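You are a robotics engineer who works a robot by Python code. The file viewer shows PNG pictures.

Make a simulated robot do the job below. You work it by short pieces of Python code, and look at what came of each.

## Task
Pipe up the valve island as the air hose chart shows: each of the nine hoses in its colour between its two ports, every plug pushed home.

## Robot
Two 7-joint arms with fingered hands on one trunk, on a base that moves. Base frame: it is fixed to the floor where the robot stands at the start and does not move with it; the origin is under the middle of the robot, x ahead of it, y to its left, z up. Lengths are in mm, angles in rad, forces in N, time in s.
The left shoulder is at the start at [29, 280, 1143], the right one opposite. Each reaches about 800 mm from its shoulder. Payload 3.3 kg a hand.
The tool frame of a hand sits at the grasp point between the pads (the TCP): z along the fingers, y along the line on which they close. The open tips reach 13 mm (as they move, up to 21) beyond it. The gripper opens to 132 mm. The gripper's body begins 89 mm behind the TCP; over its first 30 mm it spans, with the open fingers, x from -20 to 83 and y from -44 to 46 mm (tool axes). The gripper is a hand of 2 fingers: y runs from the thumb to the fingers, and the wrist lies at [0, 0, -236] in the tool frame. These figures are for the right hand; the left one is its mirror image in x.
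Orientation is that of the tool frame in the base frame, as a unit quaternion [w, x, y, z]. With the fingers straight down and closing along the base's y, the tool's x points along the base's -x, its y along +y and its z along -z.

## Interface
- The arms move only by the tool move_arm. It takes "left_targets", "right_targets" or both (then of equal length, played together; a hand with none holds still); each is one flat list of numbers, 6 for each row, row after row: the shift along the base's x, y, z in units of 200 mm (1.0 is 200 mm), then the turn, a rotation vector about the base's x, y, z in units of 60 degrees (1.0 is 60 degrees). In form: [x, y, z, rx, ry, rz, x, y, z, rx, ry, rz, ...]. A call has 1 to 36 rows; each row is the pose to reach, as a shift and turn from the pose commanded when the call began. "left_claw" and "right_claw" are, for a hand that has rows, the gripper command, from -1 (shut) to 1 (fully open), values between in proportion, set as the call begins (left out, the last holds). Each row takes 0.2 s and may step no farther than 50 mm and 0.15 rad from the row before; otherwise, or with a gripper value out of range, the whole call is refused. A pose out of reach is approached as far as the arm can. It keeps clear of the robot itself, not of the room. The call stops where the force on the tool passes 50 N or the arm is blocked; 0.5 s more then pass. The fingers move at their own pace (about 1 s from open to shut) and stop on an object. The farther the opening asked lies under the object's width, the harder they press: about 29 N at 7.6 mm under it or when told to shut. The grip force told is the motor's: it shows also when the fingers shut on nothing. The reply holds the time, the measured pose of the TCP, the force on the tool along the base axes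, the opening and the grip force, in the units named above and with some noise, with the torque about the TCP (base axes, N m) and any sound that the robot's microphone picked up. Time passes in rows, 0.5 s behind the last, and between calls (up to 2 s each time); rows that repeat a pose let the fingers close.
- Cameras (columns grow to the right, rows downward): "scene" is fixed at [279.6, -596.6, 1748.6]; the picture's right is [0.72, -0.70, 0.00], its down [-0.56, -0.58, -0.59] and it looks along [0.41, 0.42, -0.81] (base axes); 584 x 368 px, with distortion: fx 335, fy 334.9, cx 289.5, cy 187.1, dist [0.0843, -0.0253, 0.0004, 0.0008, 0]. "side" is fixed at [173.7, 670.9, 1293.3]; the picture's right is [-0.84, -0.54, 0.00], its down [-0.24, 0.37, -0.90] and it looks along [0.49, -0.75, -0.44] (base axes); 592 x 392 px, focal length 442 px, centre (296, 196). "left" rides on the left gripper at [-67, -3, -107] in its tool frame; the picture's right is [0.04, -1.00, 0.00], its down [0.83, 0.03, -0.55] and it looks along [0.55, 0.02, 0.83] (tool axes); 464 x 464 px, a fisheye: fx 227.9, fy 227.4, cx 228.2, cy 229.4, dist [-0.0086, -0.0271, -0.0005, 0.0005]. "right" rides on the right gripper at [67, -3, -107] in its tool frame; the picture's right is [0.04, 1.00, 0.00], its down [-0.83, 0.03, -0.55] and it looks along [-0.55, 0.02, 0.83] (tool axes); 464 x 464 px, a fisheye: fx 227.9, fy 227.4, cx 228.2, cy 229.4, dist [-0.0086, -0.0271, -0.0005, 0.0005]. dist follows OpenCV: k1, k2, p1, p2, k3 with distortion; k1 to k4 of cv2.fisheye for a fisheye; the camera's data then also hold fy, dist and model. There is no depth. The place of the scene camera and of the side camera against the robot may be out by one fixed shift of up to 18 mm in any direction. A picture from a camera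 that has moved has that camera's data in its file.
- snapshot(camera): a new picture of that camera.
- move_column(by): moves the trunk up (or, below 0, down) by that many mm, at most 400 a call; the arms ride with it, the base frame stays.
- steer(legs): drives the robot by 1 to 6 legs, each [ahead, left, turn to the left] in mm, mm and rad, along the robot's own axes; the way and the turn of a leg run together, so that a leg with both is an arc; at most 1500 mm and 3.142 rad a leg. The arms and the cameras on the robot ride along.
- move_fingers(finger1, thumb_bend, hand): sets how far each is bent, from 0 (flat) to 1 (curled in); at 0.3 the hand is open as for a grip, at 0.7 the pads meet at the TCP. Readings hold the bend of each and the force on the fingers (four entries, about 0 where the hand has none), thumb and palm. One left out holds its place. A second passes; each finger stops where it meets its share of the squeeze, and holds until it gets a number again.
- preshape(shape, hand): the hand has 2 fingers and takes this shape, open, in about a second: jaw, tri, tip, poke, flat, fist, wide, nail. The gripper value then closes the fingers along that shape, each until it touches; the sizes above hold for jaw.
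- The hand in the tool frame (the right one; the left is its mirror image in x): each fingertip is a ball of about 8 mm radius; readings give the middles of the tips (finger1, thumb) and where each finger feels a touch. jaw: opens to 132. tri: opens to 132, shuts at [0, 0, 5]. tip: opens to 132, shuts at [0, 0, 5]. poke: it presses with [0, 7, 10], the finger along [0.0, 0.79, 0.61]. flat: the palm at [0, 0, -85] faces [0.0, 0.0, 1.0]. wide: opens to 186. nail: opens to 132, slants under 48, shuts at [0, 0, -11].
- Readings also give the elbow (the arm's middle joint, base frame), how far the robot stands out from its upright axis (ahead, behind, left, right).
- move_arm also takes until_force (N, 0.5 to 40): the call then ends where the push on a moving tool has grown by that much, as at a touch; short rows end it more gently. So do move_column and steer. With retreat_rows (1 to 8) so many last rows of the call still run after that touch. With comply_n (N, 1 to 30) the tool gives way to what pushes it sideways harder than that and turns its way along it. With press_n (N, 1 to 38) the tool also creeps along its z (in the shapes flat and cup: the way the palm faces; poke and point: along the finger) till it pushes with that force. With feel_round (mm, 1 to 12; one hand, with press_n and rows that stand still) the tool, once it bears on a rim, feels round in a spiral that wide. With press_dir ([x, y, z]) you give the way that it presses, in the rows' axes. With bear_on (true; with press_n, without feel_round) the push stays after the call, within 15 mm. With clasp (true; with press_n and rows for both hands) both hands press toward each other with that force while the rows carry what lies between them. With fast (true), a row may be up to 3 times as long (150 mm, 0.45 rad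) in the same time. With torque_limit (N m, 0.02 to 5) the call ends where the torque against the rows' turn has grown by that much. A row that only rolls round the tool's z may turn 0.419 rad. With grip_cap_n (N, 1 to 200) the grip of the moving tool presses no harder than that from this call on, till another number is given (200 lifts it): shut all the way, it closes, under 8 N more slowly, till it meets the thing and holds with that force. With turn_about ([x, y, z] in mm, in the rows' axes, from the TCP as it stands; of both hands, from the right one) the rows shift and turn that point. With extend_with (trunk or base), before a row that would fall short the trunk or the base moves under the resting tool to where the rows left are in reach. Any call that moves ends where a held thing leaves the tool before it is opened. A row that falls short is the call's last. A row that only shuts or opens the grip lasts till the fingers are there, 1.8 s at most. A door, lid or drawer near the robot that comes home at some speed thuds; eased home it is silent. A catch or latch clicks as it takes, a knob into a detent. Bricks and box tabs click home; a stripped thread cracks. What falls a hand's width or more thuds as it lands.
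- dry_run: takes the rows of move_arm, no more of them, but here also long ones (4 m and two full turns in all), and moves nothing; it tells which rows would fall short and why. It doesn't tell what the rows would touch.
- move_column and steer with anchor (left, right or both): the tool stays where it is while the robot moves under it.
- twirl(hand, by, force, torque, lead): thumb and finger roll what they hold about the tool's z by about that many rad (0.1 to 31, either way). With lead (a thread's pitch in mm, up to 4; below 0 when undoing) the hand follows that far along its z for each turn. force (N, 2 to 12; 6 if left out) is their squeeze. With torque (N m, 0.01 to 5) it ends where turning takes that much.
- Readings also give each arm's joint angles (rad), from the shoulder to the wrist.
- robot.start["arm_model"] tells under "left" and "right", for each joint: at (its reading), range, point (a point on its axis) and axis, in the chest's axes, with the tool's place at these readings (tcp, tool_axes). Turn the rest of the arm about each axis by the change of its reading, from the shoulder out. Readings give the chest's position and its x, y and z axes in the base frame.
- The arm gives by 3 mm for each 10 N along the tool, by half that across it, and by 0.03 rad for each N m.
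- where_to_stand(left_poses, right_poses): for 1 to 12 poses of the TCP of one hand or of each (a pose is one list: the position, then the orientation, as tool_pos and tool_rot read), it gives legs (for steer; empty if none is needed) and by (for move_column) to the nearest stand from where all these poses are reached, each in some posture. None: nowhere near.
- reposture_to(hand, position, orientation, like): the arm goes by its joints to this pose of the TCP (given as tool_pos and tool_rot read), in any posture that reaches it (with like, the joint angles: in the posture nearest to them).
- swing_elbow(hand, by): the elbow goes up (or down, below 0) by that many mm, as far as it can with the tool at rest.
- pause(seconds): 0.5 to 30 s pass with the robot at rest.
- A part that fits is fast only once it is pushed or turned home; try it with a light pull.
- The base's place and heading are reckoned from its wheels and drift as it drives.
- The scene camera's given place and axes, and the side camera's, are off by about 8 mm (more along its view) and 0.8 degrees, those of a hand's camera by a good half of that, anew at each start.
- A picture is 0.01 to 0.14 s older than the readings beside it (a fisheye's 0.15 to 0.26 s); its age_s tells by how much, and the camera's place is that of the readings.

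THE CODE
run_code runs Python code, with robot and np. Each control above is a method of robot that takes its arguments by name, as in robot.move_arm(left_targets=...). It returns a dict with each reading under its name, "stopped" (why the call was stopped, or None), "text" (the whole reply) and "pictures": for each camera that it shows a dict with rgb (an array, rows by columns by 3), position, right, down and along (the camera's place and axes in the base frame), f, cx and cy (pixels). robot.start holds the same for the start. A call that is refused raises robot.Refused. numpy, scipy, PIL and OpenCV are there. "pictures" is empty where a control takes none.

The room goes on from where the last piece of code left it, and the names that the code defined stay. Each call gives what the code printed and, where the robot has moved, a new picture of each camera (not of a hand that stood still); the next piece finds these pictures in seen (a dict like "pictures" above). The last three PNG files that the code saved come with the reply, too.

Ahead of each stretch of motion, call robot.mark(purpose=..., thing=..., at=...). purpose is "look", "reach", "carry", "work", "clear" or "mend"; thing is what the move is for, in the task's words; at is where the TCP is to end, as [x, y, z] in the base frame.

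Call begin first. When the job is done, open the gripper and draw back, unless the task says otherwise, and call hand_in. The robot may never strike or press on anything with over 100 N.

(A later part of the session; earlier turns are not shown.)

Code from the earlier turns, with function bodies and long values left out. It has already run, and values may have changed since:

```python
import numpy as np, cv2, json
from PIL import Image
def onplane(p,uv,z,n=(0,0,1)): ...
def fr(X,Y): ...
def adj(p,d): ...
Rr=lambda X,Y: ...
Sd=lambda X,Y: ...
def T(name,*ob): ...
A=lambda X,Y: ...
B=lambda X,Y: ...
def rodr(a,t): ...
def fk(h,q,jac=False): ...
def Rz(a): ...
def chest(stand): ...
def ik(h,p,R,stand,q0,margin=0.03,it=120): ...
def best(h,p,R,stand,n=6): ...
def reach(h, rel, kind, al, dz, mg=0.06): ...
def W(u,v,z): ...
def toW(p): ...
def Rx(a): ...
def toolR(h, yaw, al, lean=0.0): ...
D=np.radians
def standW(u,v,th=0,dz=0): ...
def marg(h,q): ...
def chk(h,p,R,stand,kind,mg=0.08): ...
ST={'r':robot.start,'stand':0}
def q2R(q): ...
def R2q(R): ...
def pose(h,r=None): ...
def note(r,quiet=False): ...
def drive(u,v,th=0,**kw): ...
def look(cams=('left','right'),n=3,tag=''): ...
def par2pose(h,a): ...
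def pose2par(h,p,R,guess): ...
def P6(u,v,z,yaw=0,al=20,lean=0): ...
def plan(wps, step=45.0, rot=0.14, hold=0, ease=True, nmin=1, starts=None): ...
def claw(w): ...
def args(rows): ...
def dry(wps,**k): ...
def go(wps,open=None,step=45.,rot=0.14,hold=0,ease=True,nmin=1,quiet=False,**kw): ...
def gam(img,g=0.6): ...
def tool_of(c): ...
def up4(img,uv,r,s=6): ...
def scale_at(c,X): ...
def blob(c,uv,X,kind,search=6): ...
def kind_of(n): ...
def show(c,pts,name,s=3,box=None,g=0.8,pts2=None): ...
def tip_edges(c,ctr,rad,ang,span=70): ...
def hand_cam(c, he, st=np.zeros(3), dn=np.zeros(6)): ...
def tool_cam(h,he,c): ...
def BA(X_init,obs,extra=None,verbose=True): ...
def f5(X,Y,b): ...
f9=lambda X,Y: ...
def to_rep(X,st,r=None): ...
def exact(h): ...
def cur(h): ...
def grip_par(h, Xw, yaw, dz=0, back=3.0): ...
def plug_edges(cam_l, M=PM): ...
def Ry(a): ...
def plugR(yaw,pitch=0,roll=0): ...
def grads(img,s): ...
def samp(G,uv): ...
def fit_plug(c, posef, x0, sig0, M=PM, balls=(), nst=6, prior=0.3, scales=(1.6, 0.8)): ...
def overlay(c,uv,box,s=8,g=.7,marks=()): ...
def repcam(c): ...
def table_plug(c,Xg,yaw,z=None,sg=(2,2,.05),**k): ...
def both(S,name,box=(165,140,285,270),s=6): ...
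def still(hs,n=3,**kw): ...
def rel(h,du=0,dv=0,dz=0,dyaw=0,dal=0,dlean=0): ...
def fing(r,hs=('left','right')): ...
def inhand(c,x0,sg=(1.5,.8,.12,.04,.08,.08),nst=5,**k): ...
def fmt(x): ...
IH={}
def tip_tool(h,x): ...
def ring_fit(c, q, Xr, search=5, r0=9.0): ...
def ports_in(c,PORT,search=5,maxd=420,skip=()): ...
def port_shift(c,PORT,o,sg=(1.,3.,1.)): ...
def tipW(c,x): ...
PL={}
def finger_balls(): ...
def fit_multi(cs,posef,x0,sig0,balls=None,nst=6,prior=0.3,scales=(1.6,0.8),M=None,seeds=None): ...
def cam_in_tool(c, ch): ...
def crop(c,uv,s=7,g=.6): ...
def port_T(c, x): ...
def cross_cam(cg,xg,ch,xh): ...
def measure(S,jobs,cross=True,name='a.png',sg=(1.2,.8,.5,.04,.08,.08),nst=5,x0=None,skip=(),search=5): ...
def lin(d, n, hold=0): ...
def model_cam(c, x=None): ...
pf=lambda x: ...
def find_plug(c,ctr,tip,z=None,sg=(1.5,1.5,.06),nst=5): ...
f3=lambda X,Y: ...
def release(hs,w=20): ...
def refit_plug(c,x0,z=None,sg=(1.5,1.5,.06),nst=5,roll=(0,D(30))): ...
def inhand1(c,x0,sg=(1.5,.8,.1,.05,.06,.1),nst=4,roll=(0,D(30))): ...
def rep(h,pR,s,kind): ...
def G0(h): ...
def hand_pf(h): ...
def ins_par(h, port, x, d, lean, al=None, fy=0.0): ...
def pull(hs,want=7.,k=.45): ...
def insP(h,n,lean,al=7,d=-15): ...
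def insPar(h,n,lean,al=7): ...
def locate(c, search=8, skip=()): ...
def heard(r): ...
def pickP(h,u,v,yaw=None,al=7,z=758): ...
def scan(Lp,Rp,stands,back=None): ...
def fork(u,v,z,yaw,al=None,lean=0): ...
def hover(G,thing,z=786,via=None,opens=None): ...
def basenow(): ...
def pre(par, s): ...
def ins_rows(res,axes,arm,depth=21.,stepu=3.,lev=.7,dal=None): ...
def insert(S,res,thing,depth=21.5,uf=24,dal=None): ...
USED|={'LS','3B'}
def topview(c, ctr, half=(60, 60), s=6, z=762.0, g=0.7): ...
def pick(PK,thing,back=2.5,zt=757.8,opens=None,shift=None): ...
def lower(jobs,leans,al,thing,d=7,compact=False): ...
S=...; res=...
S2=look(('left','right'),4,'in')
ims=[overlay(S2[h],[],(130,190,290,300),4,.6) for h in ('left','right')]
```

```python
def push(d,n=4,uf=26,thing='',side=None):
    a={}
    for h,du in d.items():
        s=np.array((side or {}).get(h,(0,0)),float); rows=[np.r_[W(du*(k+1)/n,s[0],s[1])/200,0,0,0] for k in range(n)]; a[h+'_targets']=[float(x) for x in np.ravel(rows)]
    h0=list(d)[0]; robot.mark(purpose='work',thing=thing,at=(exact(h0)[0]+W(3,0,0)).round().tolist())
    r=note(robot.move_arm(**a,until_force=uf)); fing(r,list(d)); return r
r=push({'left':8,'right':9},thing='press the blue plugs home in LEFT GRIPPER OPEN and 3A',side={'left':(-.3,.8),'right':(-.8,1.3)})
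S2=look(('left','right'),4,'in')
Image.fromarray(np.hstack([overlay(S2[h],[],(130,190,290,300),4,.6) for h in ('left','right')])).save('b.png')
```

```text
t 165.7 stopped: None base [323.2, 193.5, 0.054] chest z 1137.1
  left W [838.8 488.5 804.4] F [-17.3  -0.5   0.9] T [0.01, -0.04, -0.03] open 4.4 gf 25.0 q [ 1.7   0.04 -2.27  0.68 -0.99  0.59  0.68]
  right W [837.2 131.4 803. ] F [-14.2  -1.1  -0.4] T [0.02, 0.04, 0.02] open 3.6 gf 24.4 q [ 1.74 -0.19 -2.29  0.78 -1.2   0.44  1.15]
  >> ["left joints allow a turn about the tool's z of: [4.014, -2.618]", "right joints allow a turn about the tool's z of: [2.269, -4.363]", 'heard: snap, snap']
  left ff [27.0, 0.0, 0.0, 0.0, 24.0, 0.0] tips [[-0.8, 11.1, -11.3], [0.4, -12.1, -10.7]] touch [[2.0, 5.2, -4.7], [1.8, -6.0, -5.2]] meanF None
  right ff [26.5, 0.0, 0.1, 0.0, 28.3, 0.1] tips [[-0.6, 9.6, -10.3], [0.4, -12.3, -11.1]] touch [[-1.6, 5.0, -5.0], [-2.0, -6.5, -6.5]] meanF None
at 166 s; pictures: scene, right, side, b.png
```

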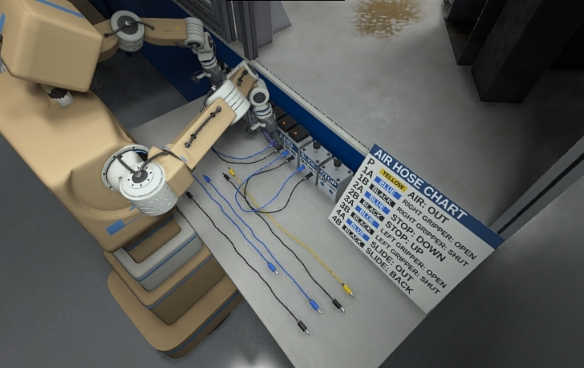

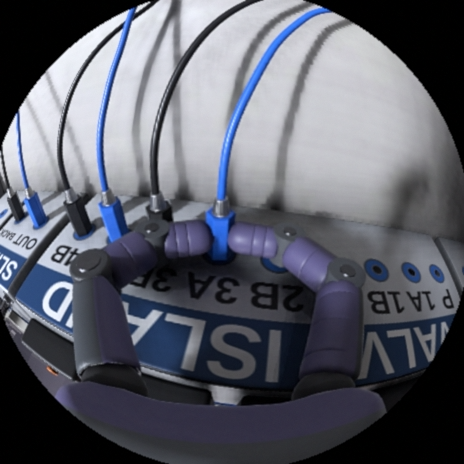

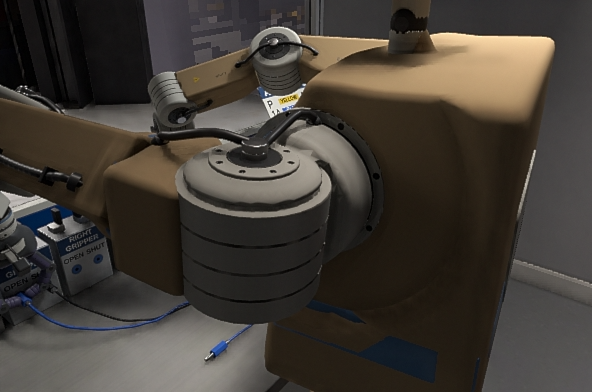

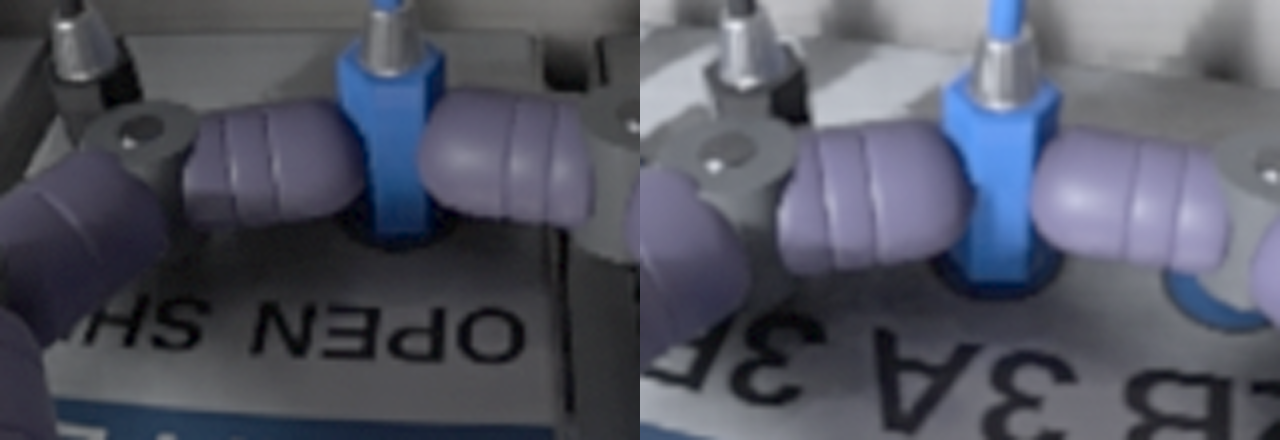

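```python
robot.mark(purpose='work',thing='light pull on the blue plugs in LEFT GRIPPER OPEN and 3A',at=(exact('left')[0]+W(-2,0,0)).round().tolist())
ok=pull(['left','right'],k=.42); print(ok)
S=look(['scene'],6,'chk')
Image.fromarray(topview(S['scene'],(640,-20),(220,470),1.5,g=.8)).save('a.png')
scan((620,140),(622,-435),[(230,-50,0),(240,-60,0),(225,-40,0),(235,-30,5),(240,-80,0),(240,-100,0)],back=555)
```

```text
left pull cmd -10.2 F [ 3.1 -1.  -1.2] moved [-0.3  1.2 -0.5] grip 24.7 []
right pull cmd -8.9 F [ 3.  -0.1  0.1] moved [-0.7 -3.1  0.7] grip 25.3 []
False
(230, -50, 0) L  0.0 el1.57 j2  0.23 j5 -1.27 j7  2.91 | R  0.0 el1.67 j2  0.70 j5 -1.05 j7  2.50 || back  0.0 el2.11 j2  0.27 j5 -1.20 j7  2.90 |  0.0 el2.17 j2  0.89 j5 -1.18 j7  2.38
(240, -60, 0) L  0.0 el1.63 j2  0.28 j5 -1.30 j7  2.92 | R  0.0 el1.73 j2  0.70 j5 -1.05 j7  2.56 || back  0.0 el2.16 j2  0.32 j5 -1.27 j7  2.92 |  0.0 el2.22 j2  0.87 j5 -1.18 j7  2.45
(225, -40, 0) L  0.0 el1.51 j2  0.20 j5 -1.29 j7  2.89 | R  0.0 el1.63 j2  0.71 j5 -1.04 j7  2.46 || back  0.0 el2.07 j2  0.23 j5 -1.17 j7  2.90 |  0.0 el2.13 j2  0.91 j5 -1.19 j7  2.32
(235, -30, 5) L  0.0 el1.41 j2  0.04 j5 -1.24 j7  2.86 | R  0.0 el1.79 j2  0.91 j5 -1.05 j7  2.48 || back  0.0 el1.97 j2  0.11 j5 -1.19 j7  2.85 |  0.0 el2.26 j2  1.15 j5 -1.33 j7  2.33
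(240, -80, 0) L  0.0 el1.68 j2  0.32 j5 -1.23 j7  2.92 | R  0.0 el1.74 j2  0.65 j5 -1.06 j7  2.62 || back  0.0 el2.20 j2  0.34 j5 -1.13 j7  2.90 |  0.0 el2.24 j2  0.80 j5 -1.16 j7  2.53
(240, -100, 0) L  0.0 el1.71 j2  0.37 j5 -1.18 j7  2.89 | R  0.0 el1.75 j2  0.60 j5 -1.07 j7  2.68 || back  0.0 el2.23 j2  0.41 j5 -1.12 j7  2.85 |  0.0 el2.25 j2  0.73 j5 -1.14 j7  2.61
at 167 s; pictures: scene, side, a.png
```

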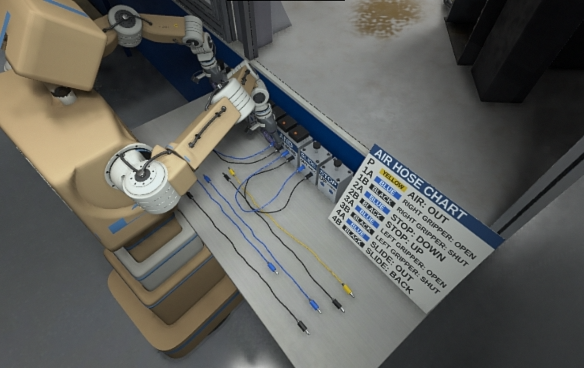

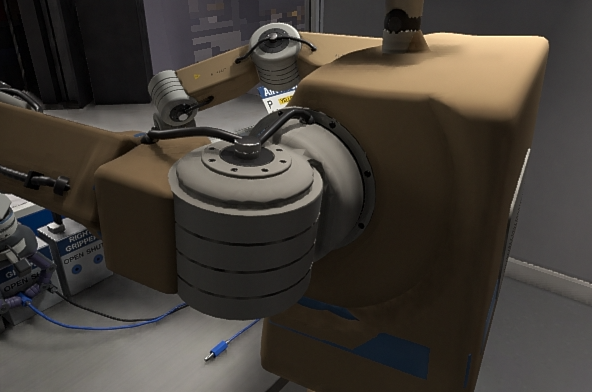

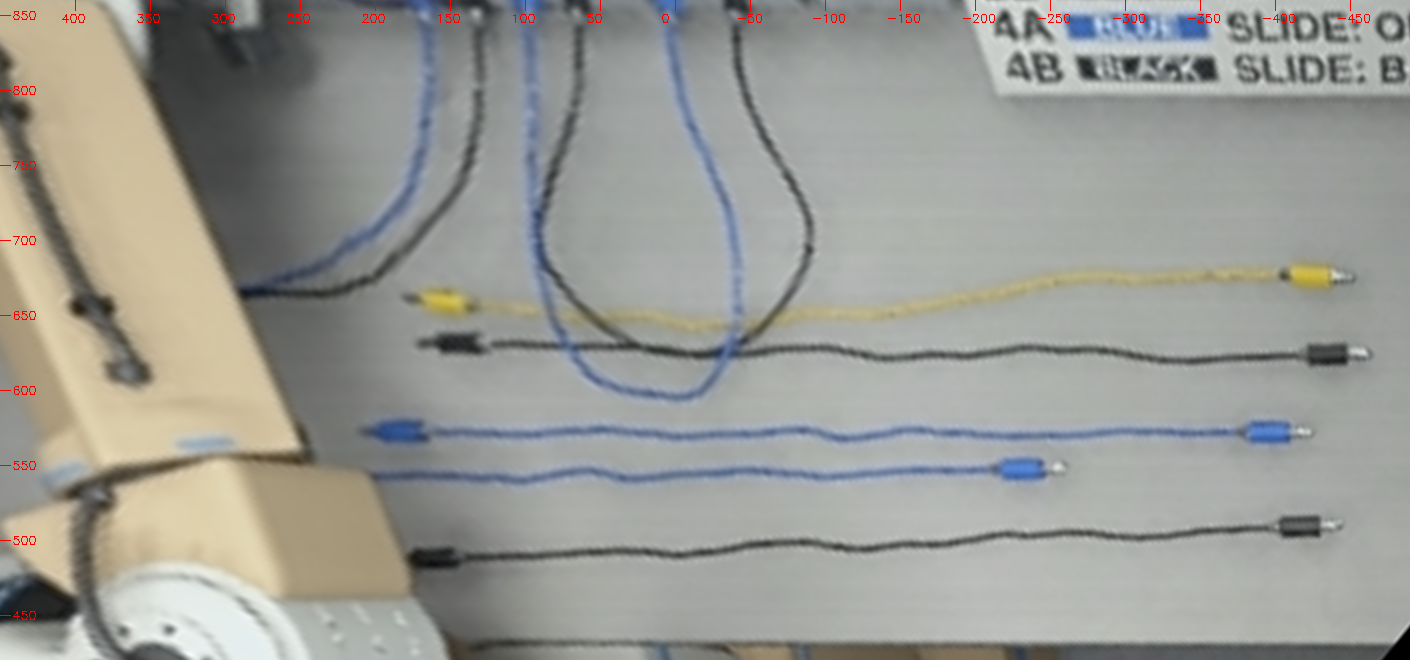

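```python
ok=pull(['left','right'],k=.33); print(ok)
SS=(232,-55,2)
L=pre(fork(626,139,850,88),SS); R=pre(fork(622,-433,850,-88),SS); print(fmt(L),fmt(R))
l=cur('left'); r_=cur('right')
wp={'left':[l+[-8,2,22,0,0,0],l+[-35,2,60,D(5),D(2),0],P6(740,470,875,45,7,0),L],'right':[r_+[-8,5,22,0,0,0],r_+[-35,8,60,D(-5),D(2),0],P6(770,20,885,-45,7,3),R]}
r=dry(wp)
```

```text
left pull cmd -1.3 F [ 8.1 -1.6 -3.3] moved [ 0.5 -0.4  0.4] grip 24.8 []
right pull cmd -1.3 F [ 8.7 -0.2 -1.6] moved [-0.5  1.1  0.7] grip 24.7 []
True
[679.7 452.1 850.   93.7   7.    0. ] [ 732.6 -120.2  850.   -82.3    7.     0. ]
14 rows: every row is in reach
left fingertips at the last pose, as now bent (base frame): [[720.0, 396.0, 861.0], [697.0, 396.0, 860.0]]
right fingertips at the last pose, as now bent (base frame): [[726.0, -176.0, 860.0], [704.0, -177.0, 860.0]]
at 167 s; pictures: scene, side
```

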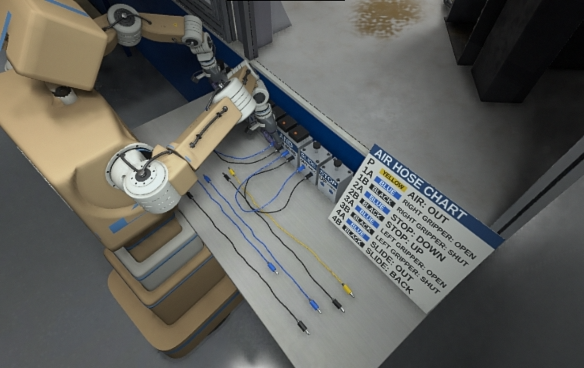

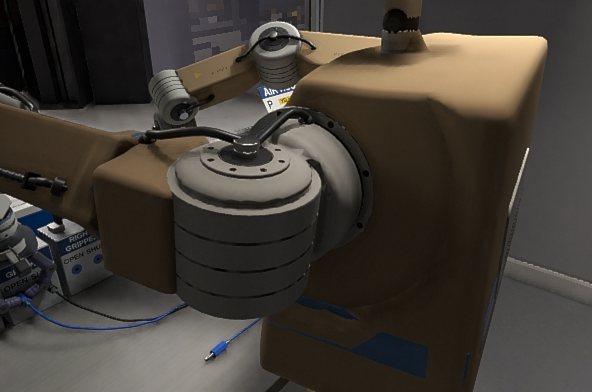

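```python
USED|={'LO','3A'}
robot.mark(purpose='clear',thing='blue hose plugs in LEFT GRIPPER OPEN and 3A',at=W(*L[:3]).round().tolist())
r=release(['left','right'],17); print(r['stopped'],[ (r[h+'_grip_width'],toW(r[h+'_contact_force']).round(1),r.get(h+'_touch')) for h in ('left','right')])
l=cur('left'); r_=cur('right')
wp['left'][:2]=[l+[-8,2,22,0,0,0],l+[-35,2,60,D(5),D(2),0]]; wp['right'][:2]=[r_+[-8,4,22,0,0,0],r_+[-35,8,60,D(-5),D(2),0]]
r=go(wp)
if r['stopped'] is None:
    robot.mark(purpose='reach',thing='black hose for 2B to STOP UP',at=W(626,139,850).round().tolist())
    r=drive(SS[0],SS[1],D(SS[2]))
print(basenow(),fmt(cur('left')),fmt(cur('right')))
```

```text
None [(17.3, array([-0.5, -0.1,  0.9]), None), (16.6, array([-0.3,  0.5,  0.5]), None)]
t 172.7 stopped: None base [323.3, 193.5, 0.054] chest z 1135.9
  left W [676.6 454.6 848.8] F [ 1.2  0.3 -0.3] T [0.01, 0.0, 0.01] open 17.4 gf 0.0 q [ 1.96  0.23 -2.02  1.72 -1.28  0.25  2.94]
  right W [ 729.8 -119.9  850.3] F [-0.4  0.1  0.7] T [0.04, 0.0, 0.02] open 16.6 gf 0.1 q [ 2.1   0.83 -2.22  1.89 -1.31  0.15  2.55]
  >> ["left joints allow a turn about the tool's z of: [6.109, 0.0]", "right joints allow a turn about the tool's z of: [0.349, -5.585]"]
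t 175.2 stopped: None base [228.1, -70.1, -0.052] chest z 1135.0
  left W [624.5 142.2 849. ] F [ 0.2 -0.5  1. ] T [-0.01, -0.03, 0.03] open 17.4 gf 0.0 q [ 1.96  0.23 -2.02  1.72 -1.28  0.25  2.95]
  right W [ 619.8 -434.4  849.3] F [ 0.7 -0.1 -0.1] T [0.02, 0.0, 0.01] open 16.6 gf 0.2 q [ 2.1   0.83 -2.22  1.89 -1.31  0.15  2.54]
[232.97 -51.65   0.03] [623.9 144.1 848.7  88.    7.3  -0. ] [ 618.7 -434.1  849.7  -87.9    6.9    0.3]
at 175 s; pictures: scene, right, left, side
```

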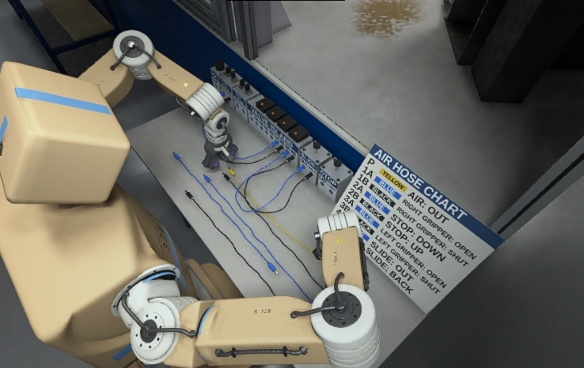

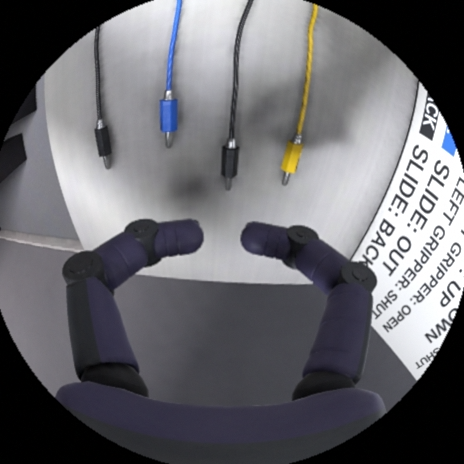

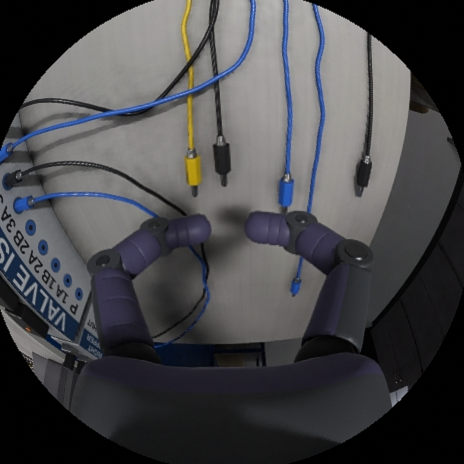

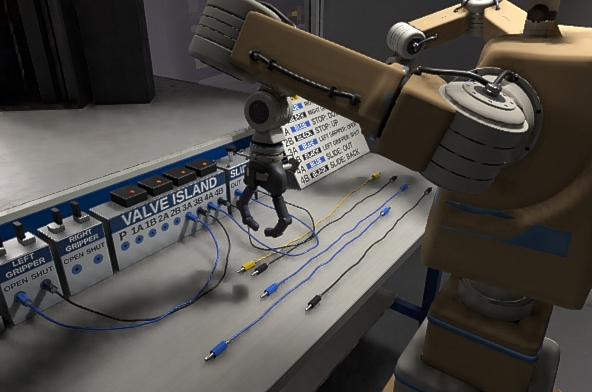

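```python
S=look(('left','right'),4,'hi'); PK={}
PK['left'],im=find_plug(S['left'],np.array([[222.5,159]]),np.array([[224.,186]]))
PK['right'],im=find_plug(S['right'],np.array([[230.,162]]),np.array([[228.,190]]))
G={h:(PK[h][0]+(1 if h=='left' else 1.5),PK[h][1]+1,min(89,np.degrees(PK[h][2]))) for h in PK}; print(G)
S,PK=hover(G,'black hose for 2B to STOP UP',opens={'left':17.3,'right':20})
Image.fromarray(np.hstack([topview(S[h],PK[h][:2],(65,50),5,z=766) for h in ('left','right')])).save('b.png')
fing(ST['r'])
```

```text
left plug [627.9 142.1] yaw,roll [88.1 37.5] -104 [-101, -104] from [627.7 143.6] 87.7
right plug [ 622.4 -432.2] yaw,roll [-88.3   0.6] -80 [-80, -75] from [ 623.2 -433.9] -88.7
{'left': (np.float64(628.9339396342118), np.float64(143.11697359595166), np.float64(88.0934259307285)), 'right': (np.float64(623.9210301854979), np.float64(-431.1521668259053), np.float64(-88.2690588442387))}
3 rows: every row is in reach
left fingertips at the last pose, as now bent (base frame): [[656.0, 88.0, 797.0], [622.0, 92.0, 797.0]]
right fingertips at the last pose, as now bent (base frame): [[605.0, -478.0, 798.0], [571.0, -476.0, 799.0]]
t 177.0 stopped: None base [228.3, -69.8, -0.052] chest z 1135.5
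  left W [630.3 141.9 785.6] F [-0.6  0.7 -0.8] T [0.0, 0.01, 0.05] open 17.6 gf 0.0 q [ 1.81  0.2  -2.08  1.63 -1.21  0.13  2.91]
  right W [ 623.8 -429.6  785.9] F [ 0.  -0.1 -0.6] T [0.02, -0.01, 0.01] open 19.1 gf 0.1 q [ 1.91  0.8  -2.23  1.82 -1.19  0.02  2.54]
  >> ["left joints allow a turn about the tool's z of: [6.109, -0.175]", "right joints allow a turn about the tool's z of: [0.524, -5.585]"]
left plug [628.9 142.5] yaw,roll [89.7 18.7] -73 [-73, -73] from [628.9 143.1] 88.1
right plug [ 622.4 -432.5] yaw,roll [-89.5  -2.1] -51 [-51, -48] from [ 623.9 -431.2] -88.3
  left ff [0.0, 0.0, 0.0, 0.0, 0.0, 0.0] tips [[0.1, 17.0, -10.8], [-0.4, -16.9, -10.4]] touch None meanF [-0.1 -0.1 -0. ]
  right ff [0.1, 0.1, 0.0, 0.0, 0.1, 0.0] tips [[0.2, 17.5, -11.3], [-0.3, -18.5, -11.7]] touch None meanF [0.1 0.1 0. ]
at 177 s; pictures: scene, right, left, side, a.png, b.png
```

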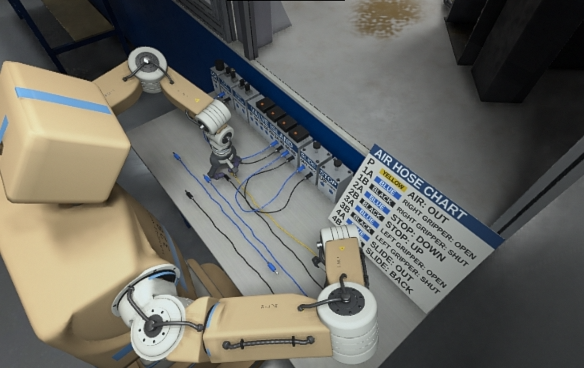

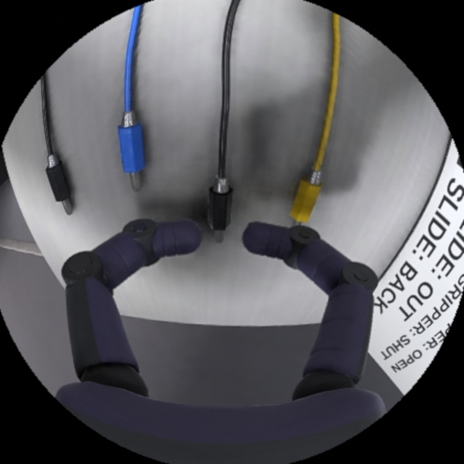

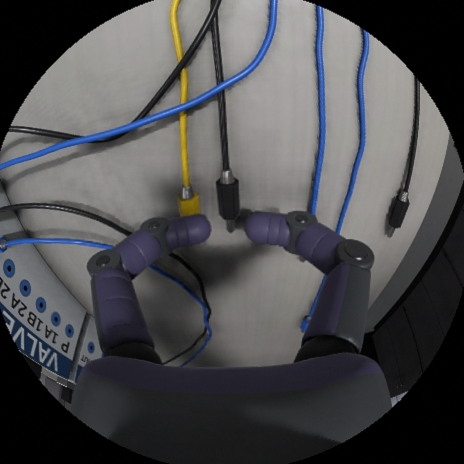

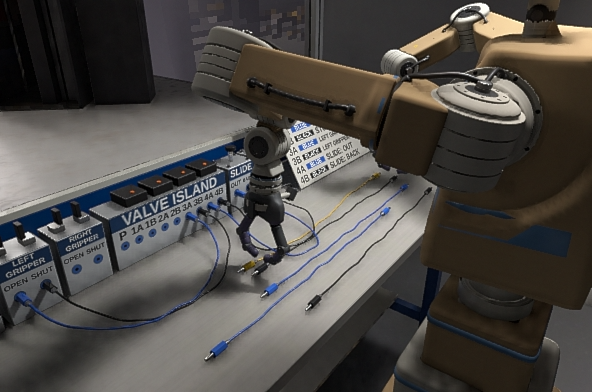

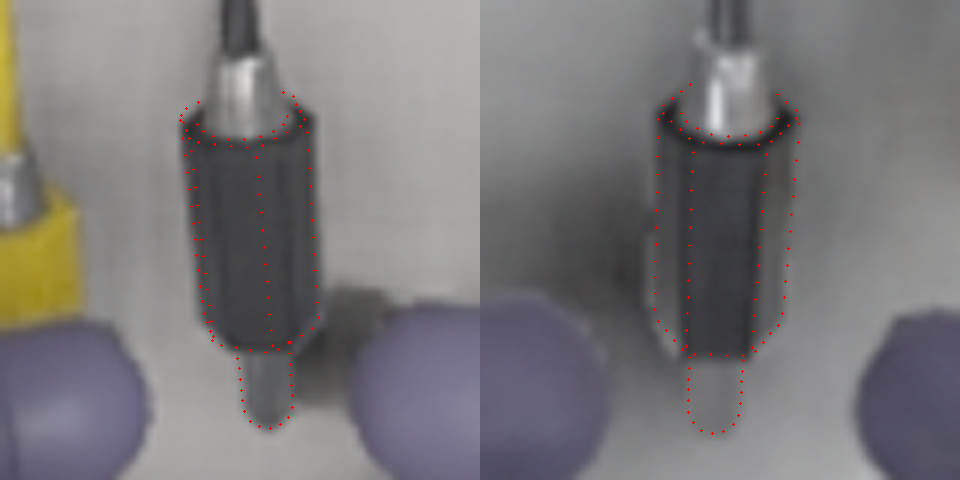

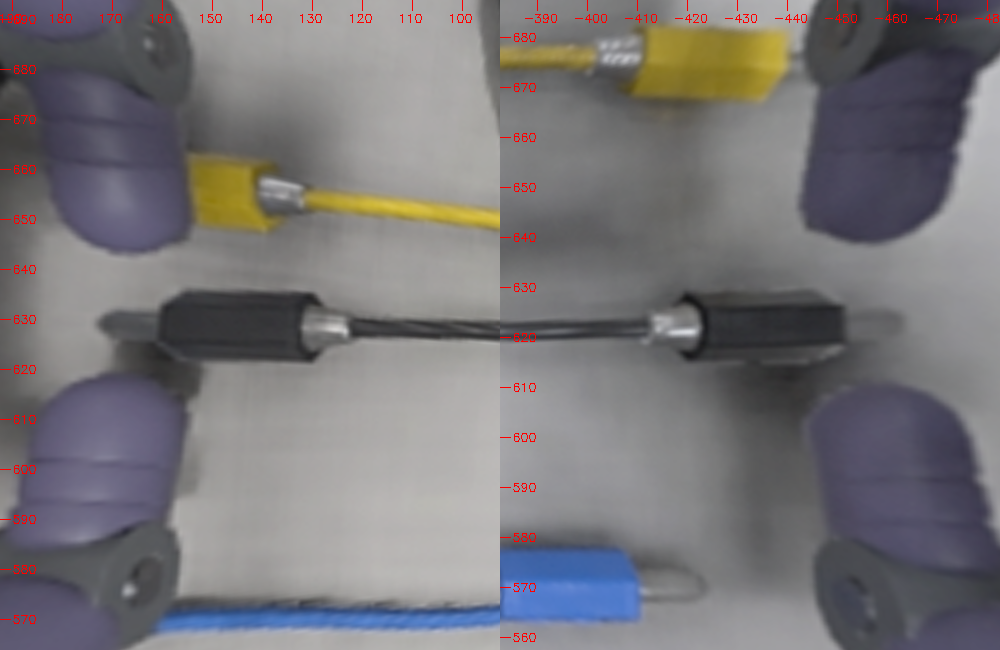

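```python
x=PK['left']; y=PK['right']; u0=x[0]-1.7
wp={'left':[fork(u0,131.5,772,89),fork(u0-.5,131.5,764,89),fork(u0-8,132,763,89),fork(u0-15,136,762.5,89),fork(u0-18.5,139,762,89)],
    'right':[fork(y[0],y[1]+2.7,z,np.degrees(y[2])) for z in (780,775,771,768,766)]}
robot.mark(purpose='reach',thing='black hose for 2B to STOP UP',at=W(*wp['left'][-1][:3]).round().tolist())
r=go(wp,step=6,rot=.1,hold=3); fing(r)
S=look(('left',),4,'raked')
PK['left'],im=refit_plug(S['left'],[u0-16.5,142,D(90)],sg=(2.5,2.5,.12),nst=10)
Image.fromarray(im).save('a.png'); Image.fromarray(topview(S['left'],PK['left'][:2],(65,50),5,z=766)).save('b.png')
```

```text
t 179.6 stopped: None base [228.3, -69.8, -0.052] chest z 1136.5
  left W [609.7 140.6 760.3] F [ 0.4 -1.7  3. ] T [0.04, -0.08, -0.04] open 16.9 gf 0.1 q [ 1.75  0.2  -2.1   1.69 -1.17  0.05  2.99]
  right W [ 622.7 -431.8  763.3] F [0.2 0.6 0. ] T [0.02, -0.02, 0.02] open 19.1 gf 0.1 q [ 1.82  0.79 -2.2   1.77 -1.17 -0.02  2.52]
  >> ["left joints allow a turn about the tool's z of: [6.109, 0.0]", "right joints allow a turn about the tool's z of: [0.524, -5.585]"]
  left ff [3.4, 0.0, 0.0, 0.0, 0.0, 0.1] tips [[-0.1, 15.3, -10.3], [-0.4, -16.9, -10.4]] touch [[2.7, 39.1, -9.4], None] meanF [ 0.7 -1.5  3.2]
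  right ff [0.0, 0.1, 0.0, 0.1, 0.0, 0.1] tips [[0.2, 17.5, -11.3], [-0.3, -18.5, -11.7]] touch None meanF [ 0.4 -0.1 -0.1]
left plug [610.9 142.7] yaw,roll [100.3  -0.9] -65 [-65, -63] from [610.7 142. ] 90.0
at 180 s; pictures: scene, right, left, side, a.png, b.png
```

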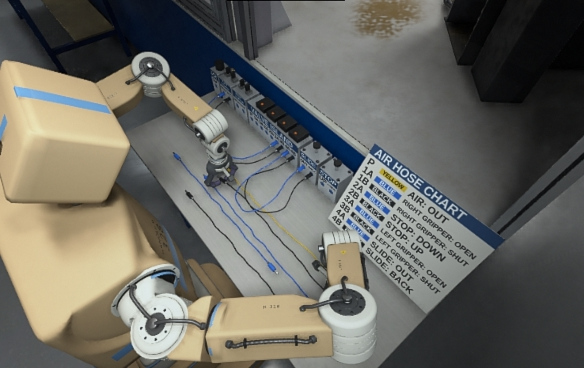

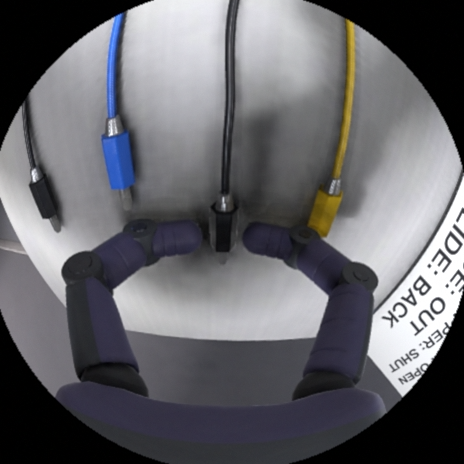

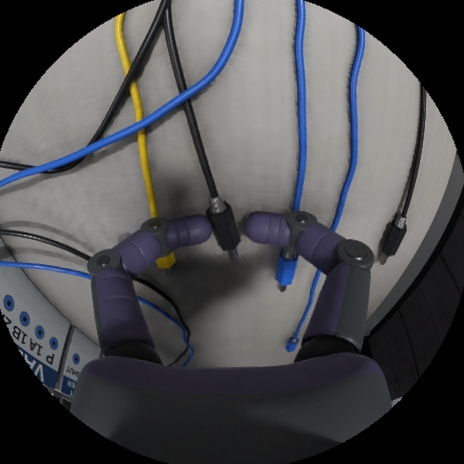

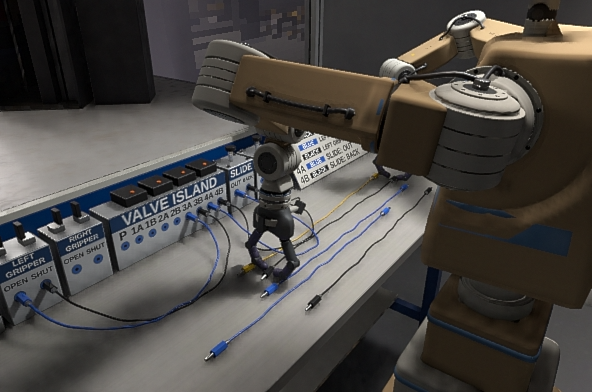

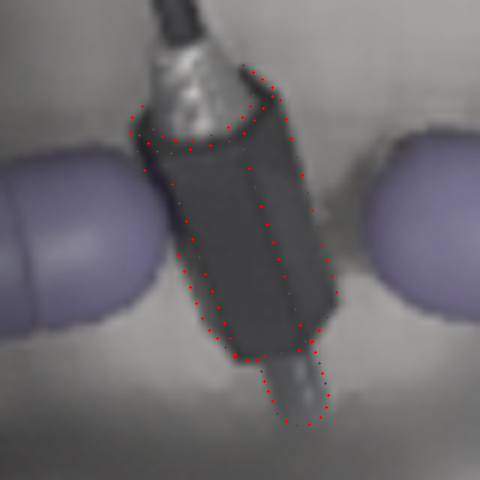

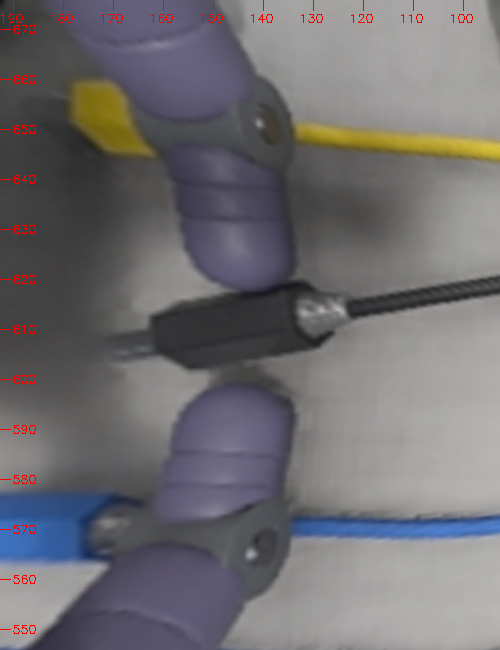

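```python
y=PK['right']; p=y[:2]-2.7*np.array([np.cos(y[2]),np.sin(y[2])])
robot.mark(purpose='reach',thing='black hose for 2B to STOP UP',at=W(p[0],p[1],758).round().tolist())
r=go({'right':[fork(p[0],p[1],758,np.degrees(y[2]))]},step=9,quiet=True); print(fmt(cur('right')),toW(r['right_contact_force']).round(1),r.get('right_touch'))
r=still(['right'],4,right_claw=-1,grip_cap_n=5,press_n=3,press_dir=[0,0,-1]); fing(r,['right'])
S=look(['right'],3,'shut'); IH['right'],im=inhand1(S['right'],[2,0,6.5,0,0],sg=(1.5,.8,1.2,.05,.06,.1)); Image.fromarray(im).save('a.png')
```

```text
[ 622.5 -430.9  759.2  -89.7    7.    -0.4] [-0.7 -0.3 -0.5] None
t 182.2 stopped: None base [228.3, -69.8, -0.052] chest z 1134.2
  left W [608.8 140.  760.3] F [-0.4  0.2  0.8] T [0.01, -0.01, -0.03] open 17.2 gf 0.1 q [ 1.76  0.2  -2.1   1.69 -1.18  0.06  2.99]
  right W [ 623.8 -430.5  758.4] F [-1.3 -0.5  3.4] T [0.0, -0.01, -0.01] open 10.0 gf 5.0 q [ 1.8   0.81 -2.17  1.77 -1.18 -0.05  2.53]
  >> ["right joints allow a turn about the tool's z of: [0.524, -5.585]"]
  right ff [3.9, 0.0, 0.0, 0.1, 4.9, 0.0] tips [[-0.3, 10.7, -12.2], [-0.6, -13.9, -12.3]] touch [[-0.1, 6.1, -7.9], [0.3, -7.5, -9.4]] meanF [-0.7 -0.6  3.4]
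right inhand [ 1.8 -0.9  5.6  0.7 -4.4  3.4] [-34, -29]
at 182 s; pictures: scene, right, side, a.png
```

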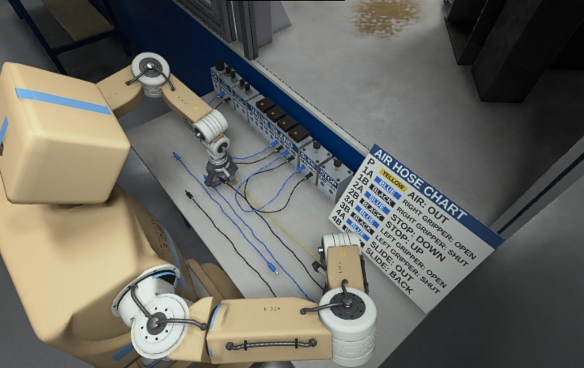

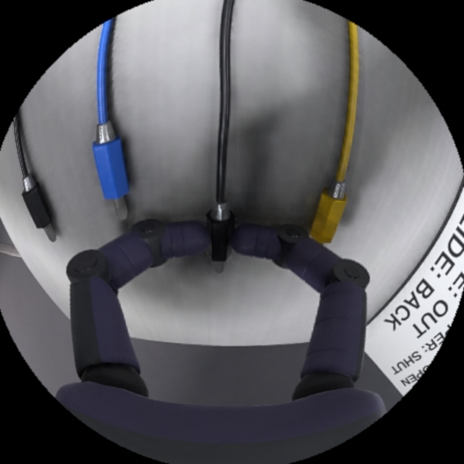

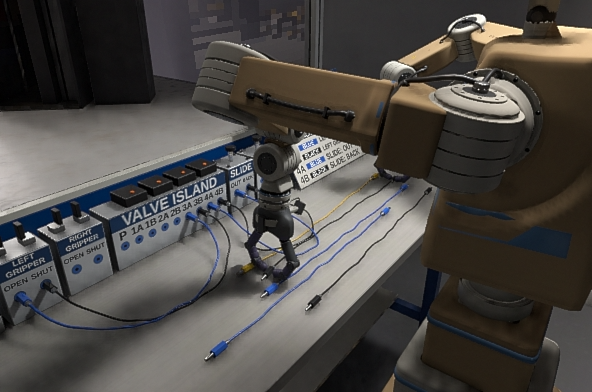

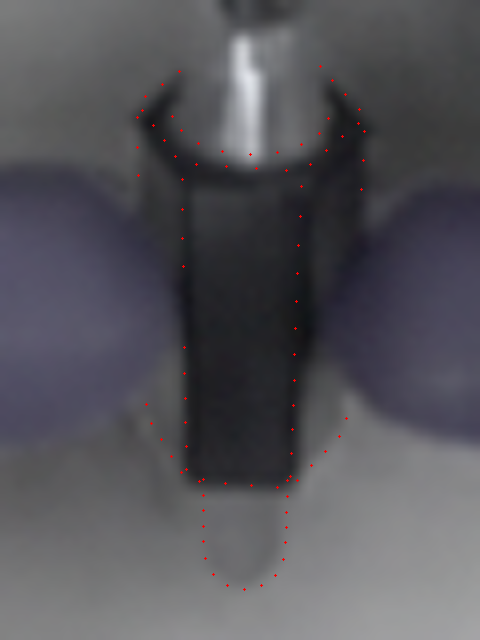

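```python
l=cur('left'); r_=cur('right')
wp={'left':[fork(610,139,763.5,89),fork(611,131,764,89),fork(613,119,763.5,89)],'right':[r_+[0,0,8,0,0,0],r_+[-1,-9,15,0,0,0],r_+[-3,-22,17,0,0,0]]}
robot.mark(purpose='reach',thing='black hose for 2B to STOP UP',at=W(*wp['left'][-1][:3]).round().tolist())
r=go(wp,step=8,hold=3,open={'right':0},grip_cap_n=25); fing(r)
S=look(('left',),4,'raked')
PK['left'],im=refit_plug(S['left'],[613,122,D(97)],sg=(2.5,3,.1),nst=10)
Image.fromarray(im).save('a.png'); Image.fromarray(topview(S['left'],PK['left'][:2],(65,60),5,z=766)).save('b.png')
```

```text
t 184.5 stopped: None base [228.3, -69.8, -0.052] chest z 1134.2
  left W [613.5 118.2 763.5] F [0.3 0.8 0.8] T [0.02, -0.01, 0.0] open 16.7 gf 0.1 q [ 1.75  0.14 -2.07  1.64 -1.2   0.09  3.  ]
  right W [ 620.  -453.4  773.7] F [ 0.4 -0.4 -0.4] T [0.01, -0.02, -0.01] open 5.2 gf 19.5 q [ 1.84  0.88 -2.17  1.78 -1.22 -0.03  2.47]
  >> ["left joints allow a turn about the tool's z of: [6.109, 0.0]", "right joints allow a turn about the tool's z of: [0.524, -5.411]"]
  left ff [0.0, 0.0, 0.0, 0.1, 0.1, 0.1] tips [[-0.2, 15.4, -11.2], [-0.4, -16.9, -10.4]] touch None meanF [-0.  -0.3  0.1]
  right ff [15.5, 0.1, 0.1, 0.0, 15.6, 0.1] tips [[0.3, 11.5, -10.2], [0.1, -12.2, -10.6]] touch [[-1.6, 5.6, -5.2], [-0.9, -5.2, -4.6]] meanF [-0.2 -0.1 -0.3]
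left plug [615.3 121.8] yaw,roll [93.5 -4.5] -62 [-62, -54] from [613 122] 97.0
at 184 s; pictures: scene, right, left, side, a.png, b.png
```

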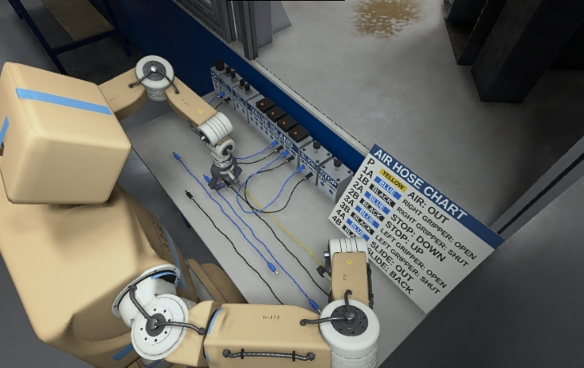

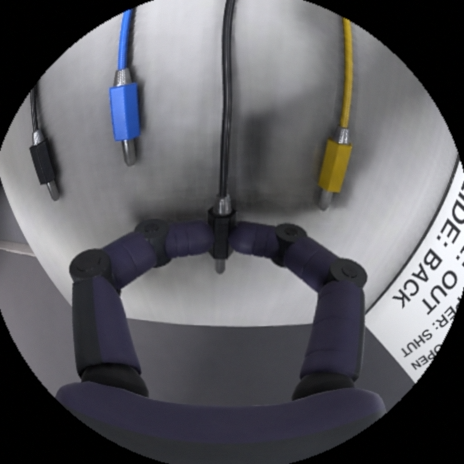

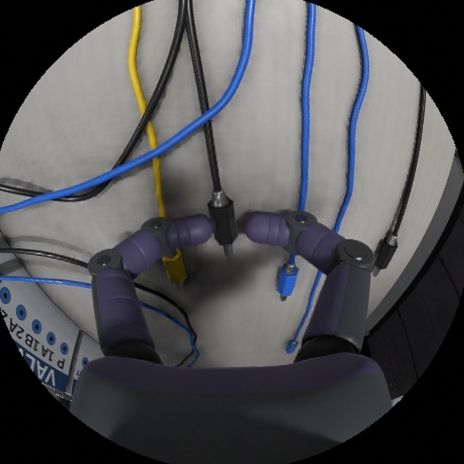

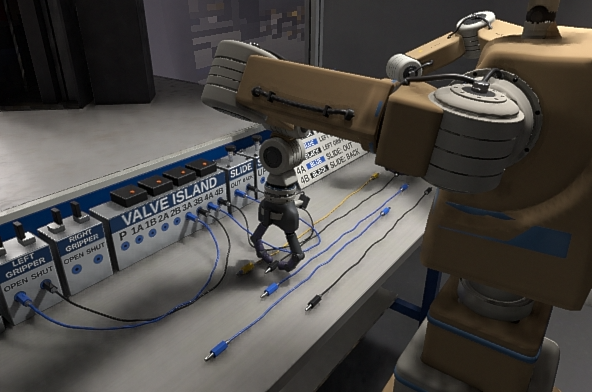

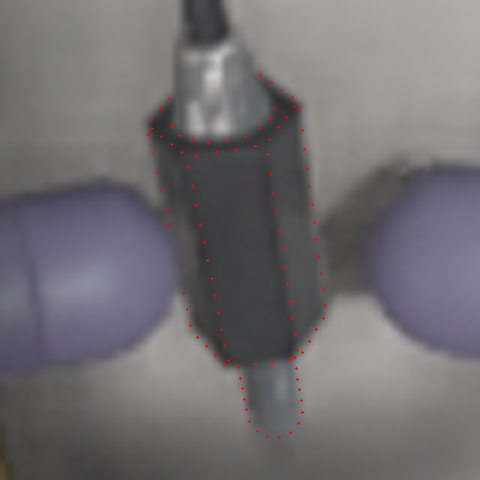

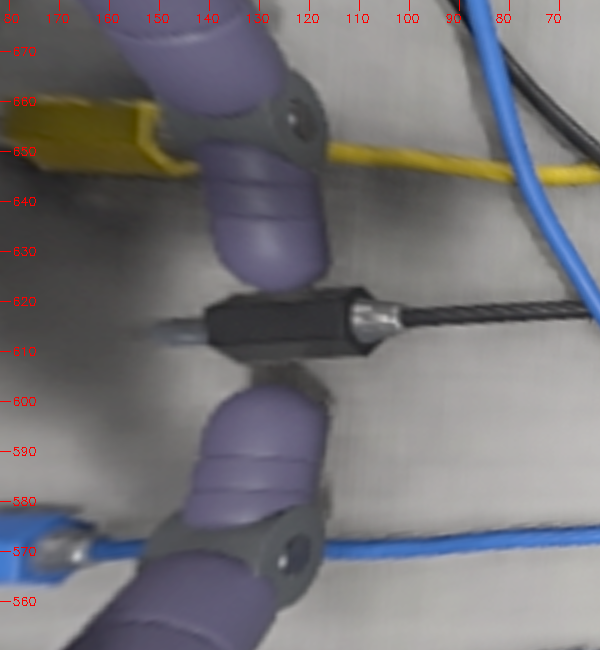

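```python
x=PK['left']
r=go({'left':[fork(x[0]-.5,x[1]-2.5,757.6,89)]},step=9,quiet=True); print(fmt(cur('left')),toW(r['left_contact_force']).round(1),r.get('left_touch'))
r=still(['left'],4,left_claw=-1,grip_cap_n=5,press_n=3,press_dir=[0,0,-1]); fing(r)
S=look(['left'],3,'shut'); IH['left'],im=inhand1(S['left'],[2,0,6.5,.04,0],sg=(1.5,.8,1.2,.05,.06,.1)); Image.fromarray(im).save('a.png')
```

```text
[615.5 120.9 757.8  89.    7.2   0.2] [-1.4  0.6  1.8] [None, [-4.4, -11.6, -3.1]]
t 186.7 stopped: None base [228.3, -69.8, -0.052] chest z 1134.2
  left W [616.7 121.8 756.6] F [0.6 0.8 2.6] T [-0.01, 0.01, 0.03] open 10.9 gf 5.0 q [ 1.74  0.13 -2.09  1.61 -1.19  0.08  2.99]
  right W [ 620.  -453.3  773.7] F [-0.1 -0.   0.6] T [0.0, 0.02, -0.03] open 4.6 gf 25.4 q [ 1.84  0.88 -2.17  1.78 -1.22 -0.03  2.47]
  >> ["left joints allow a turn about the tool's z of: [6.109, 0.0]"]
  left ff [4.3, 0.1, 0.1, 0.0, 4.6, 0.0] tips [[0.2, 12.8, -10.7], [-0.2, -13.7, -11.6]] touch [[-1.0, 6.8, -9.9], [-0.5, -7.8, -8.8]] meanF [0.1 0.6 2.3]
  right ff [20.3, 0.0, 0.0, 0.0, 20.2, 0.0] tips [[0.3, 11.5, -10.2], [0.1, -12.2, -10.6]] touch [[-1.3, 5.6, -5.4], [-0.8, -5.7, -5.1]] meanF [-0.1  0.1 -0.1]
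left inhand [ 2.   0.1  6.6  4.4 -3.9  3.9] [-44, -36]
at 187 s; pictures: scene, left, side, a.png
```

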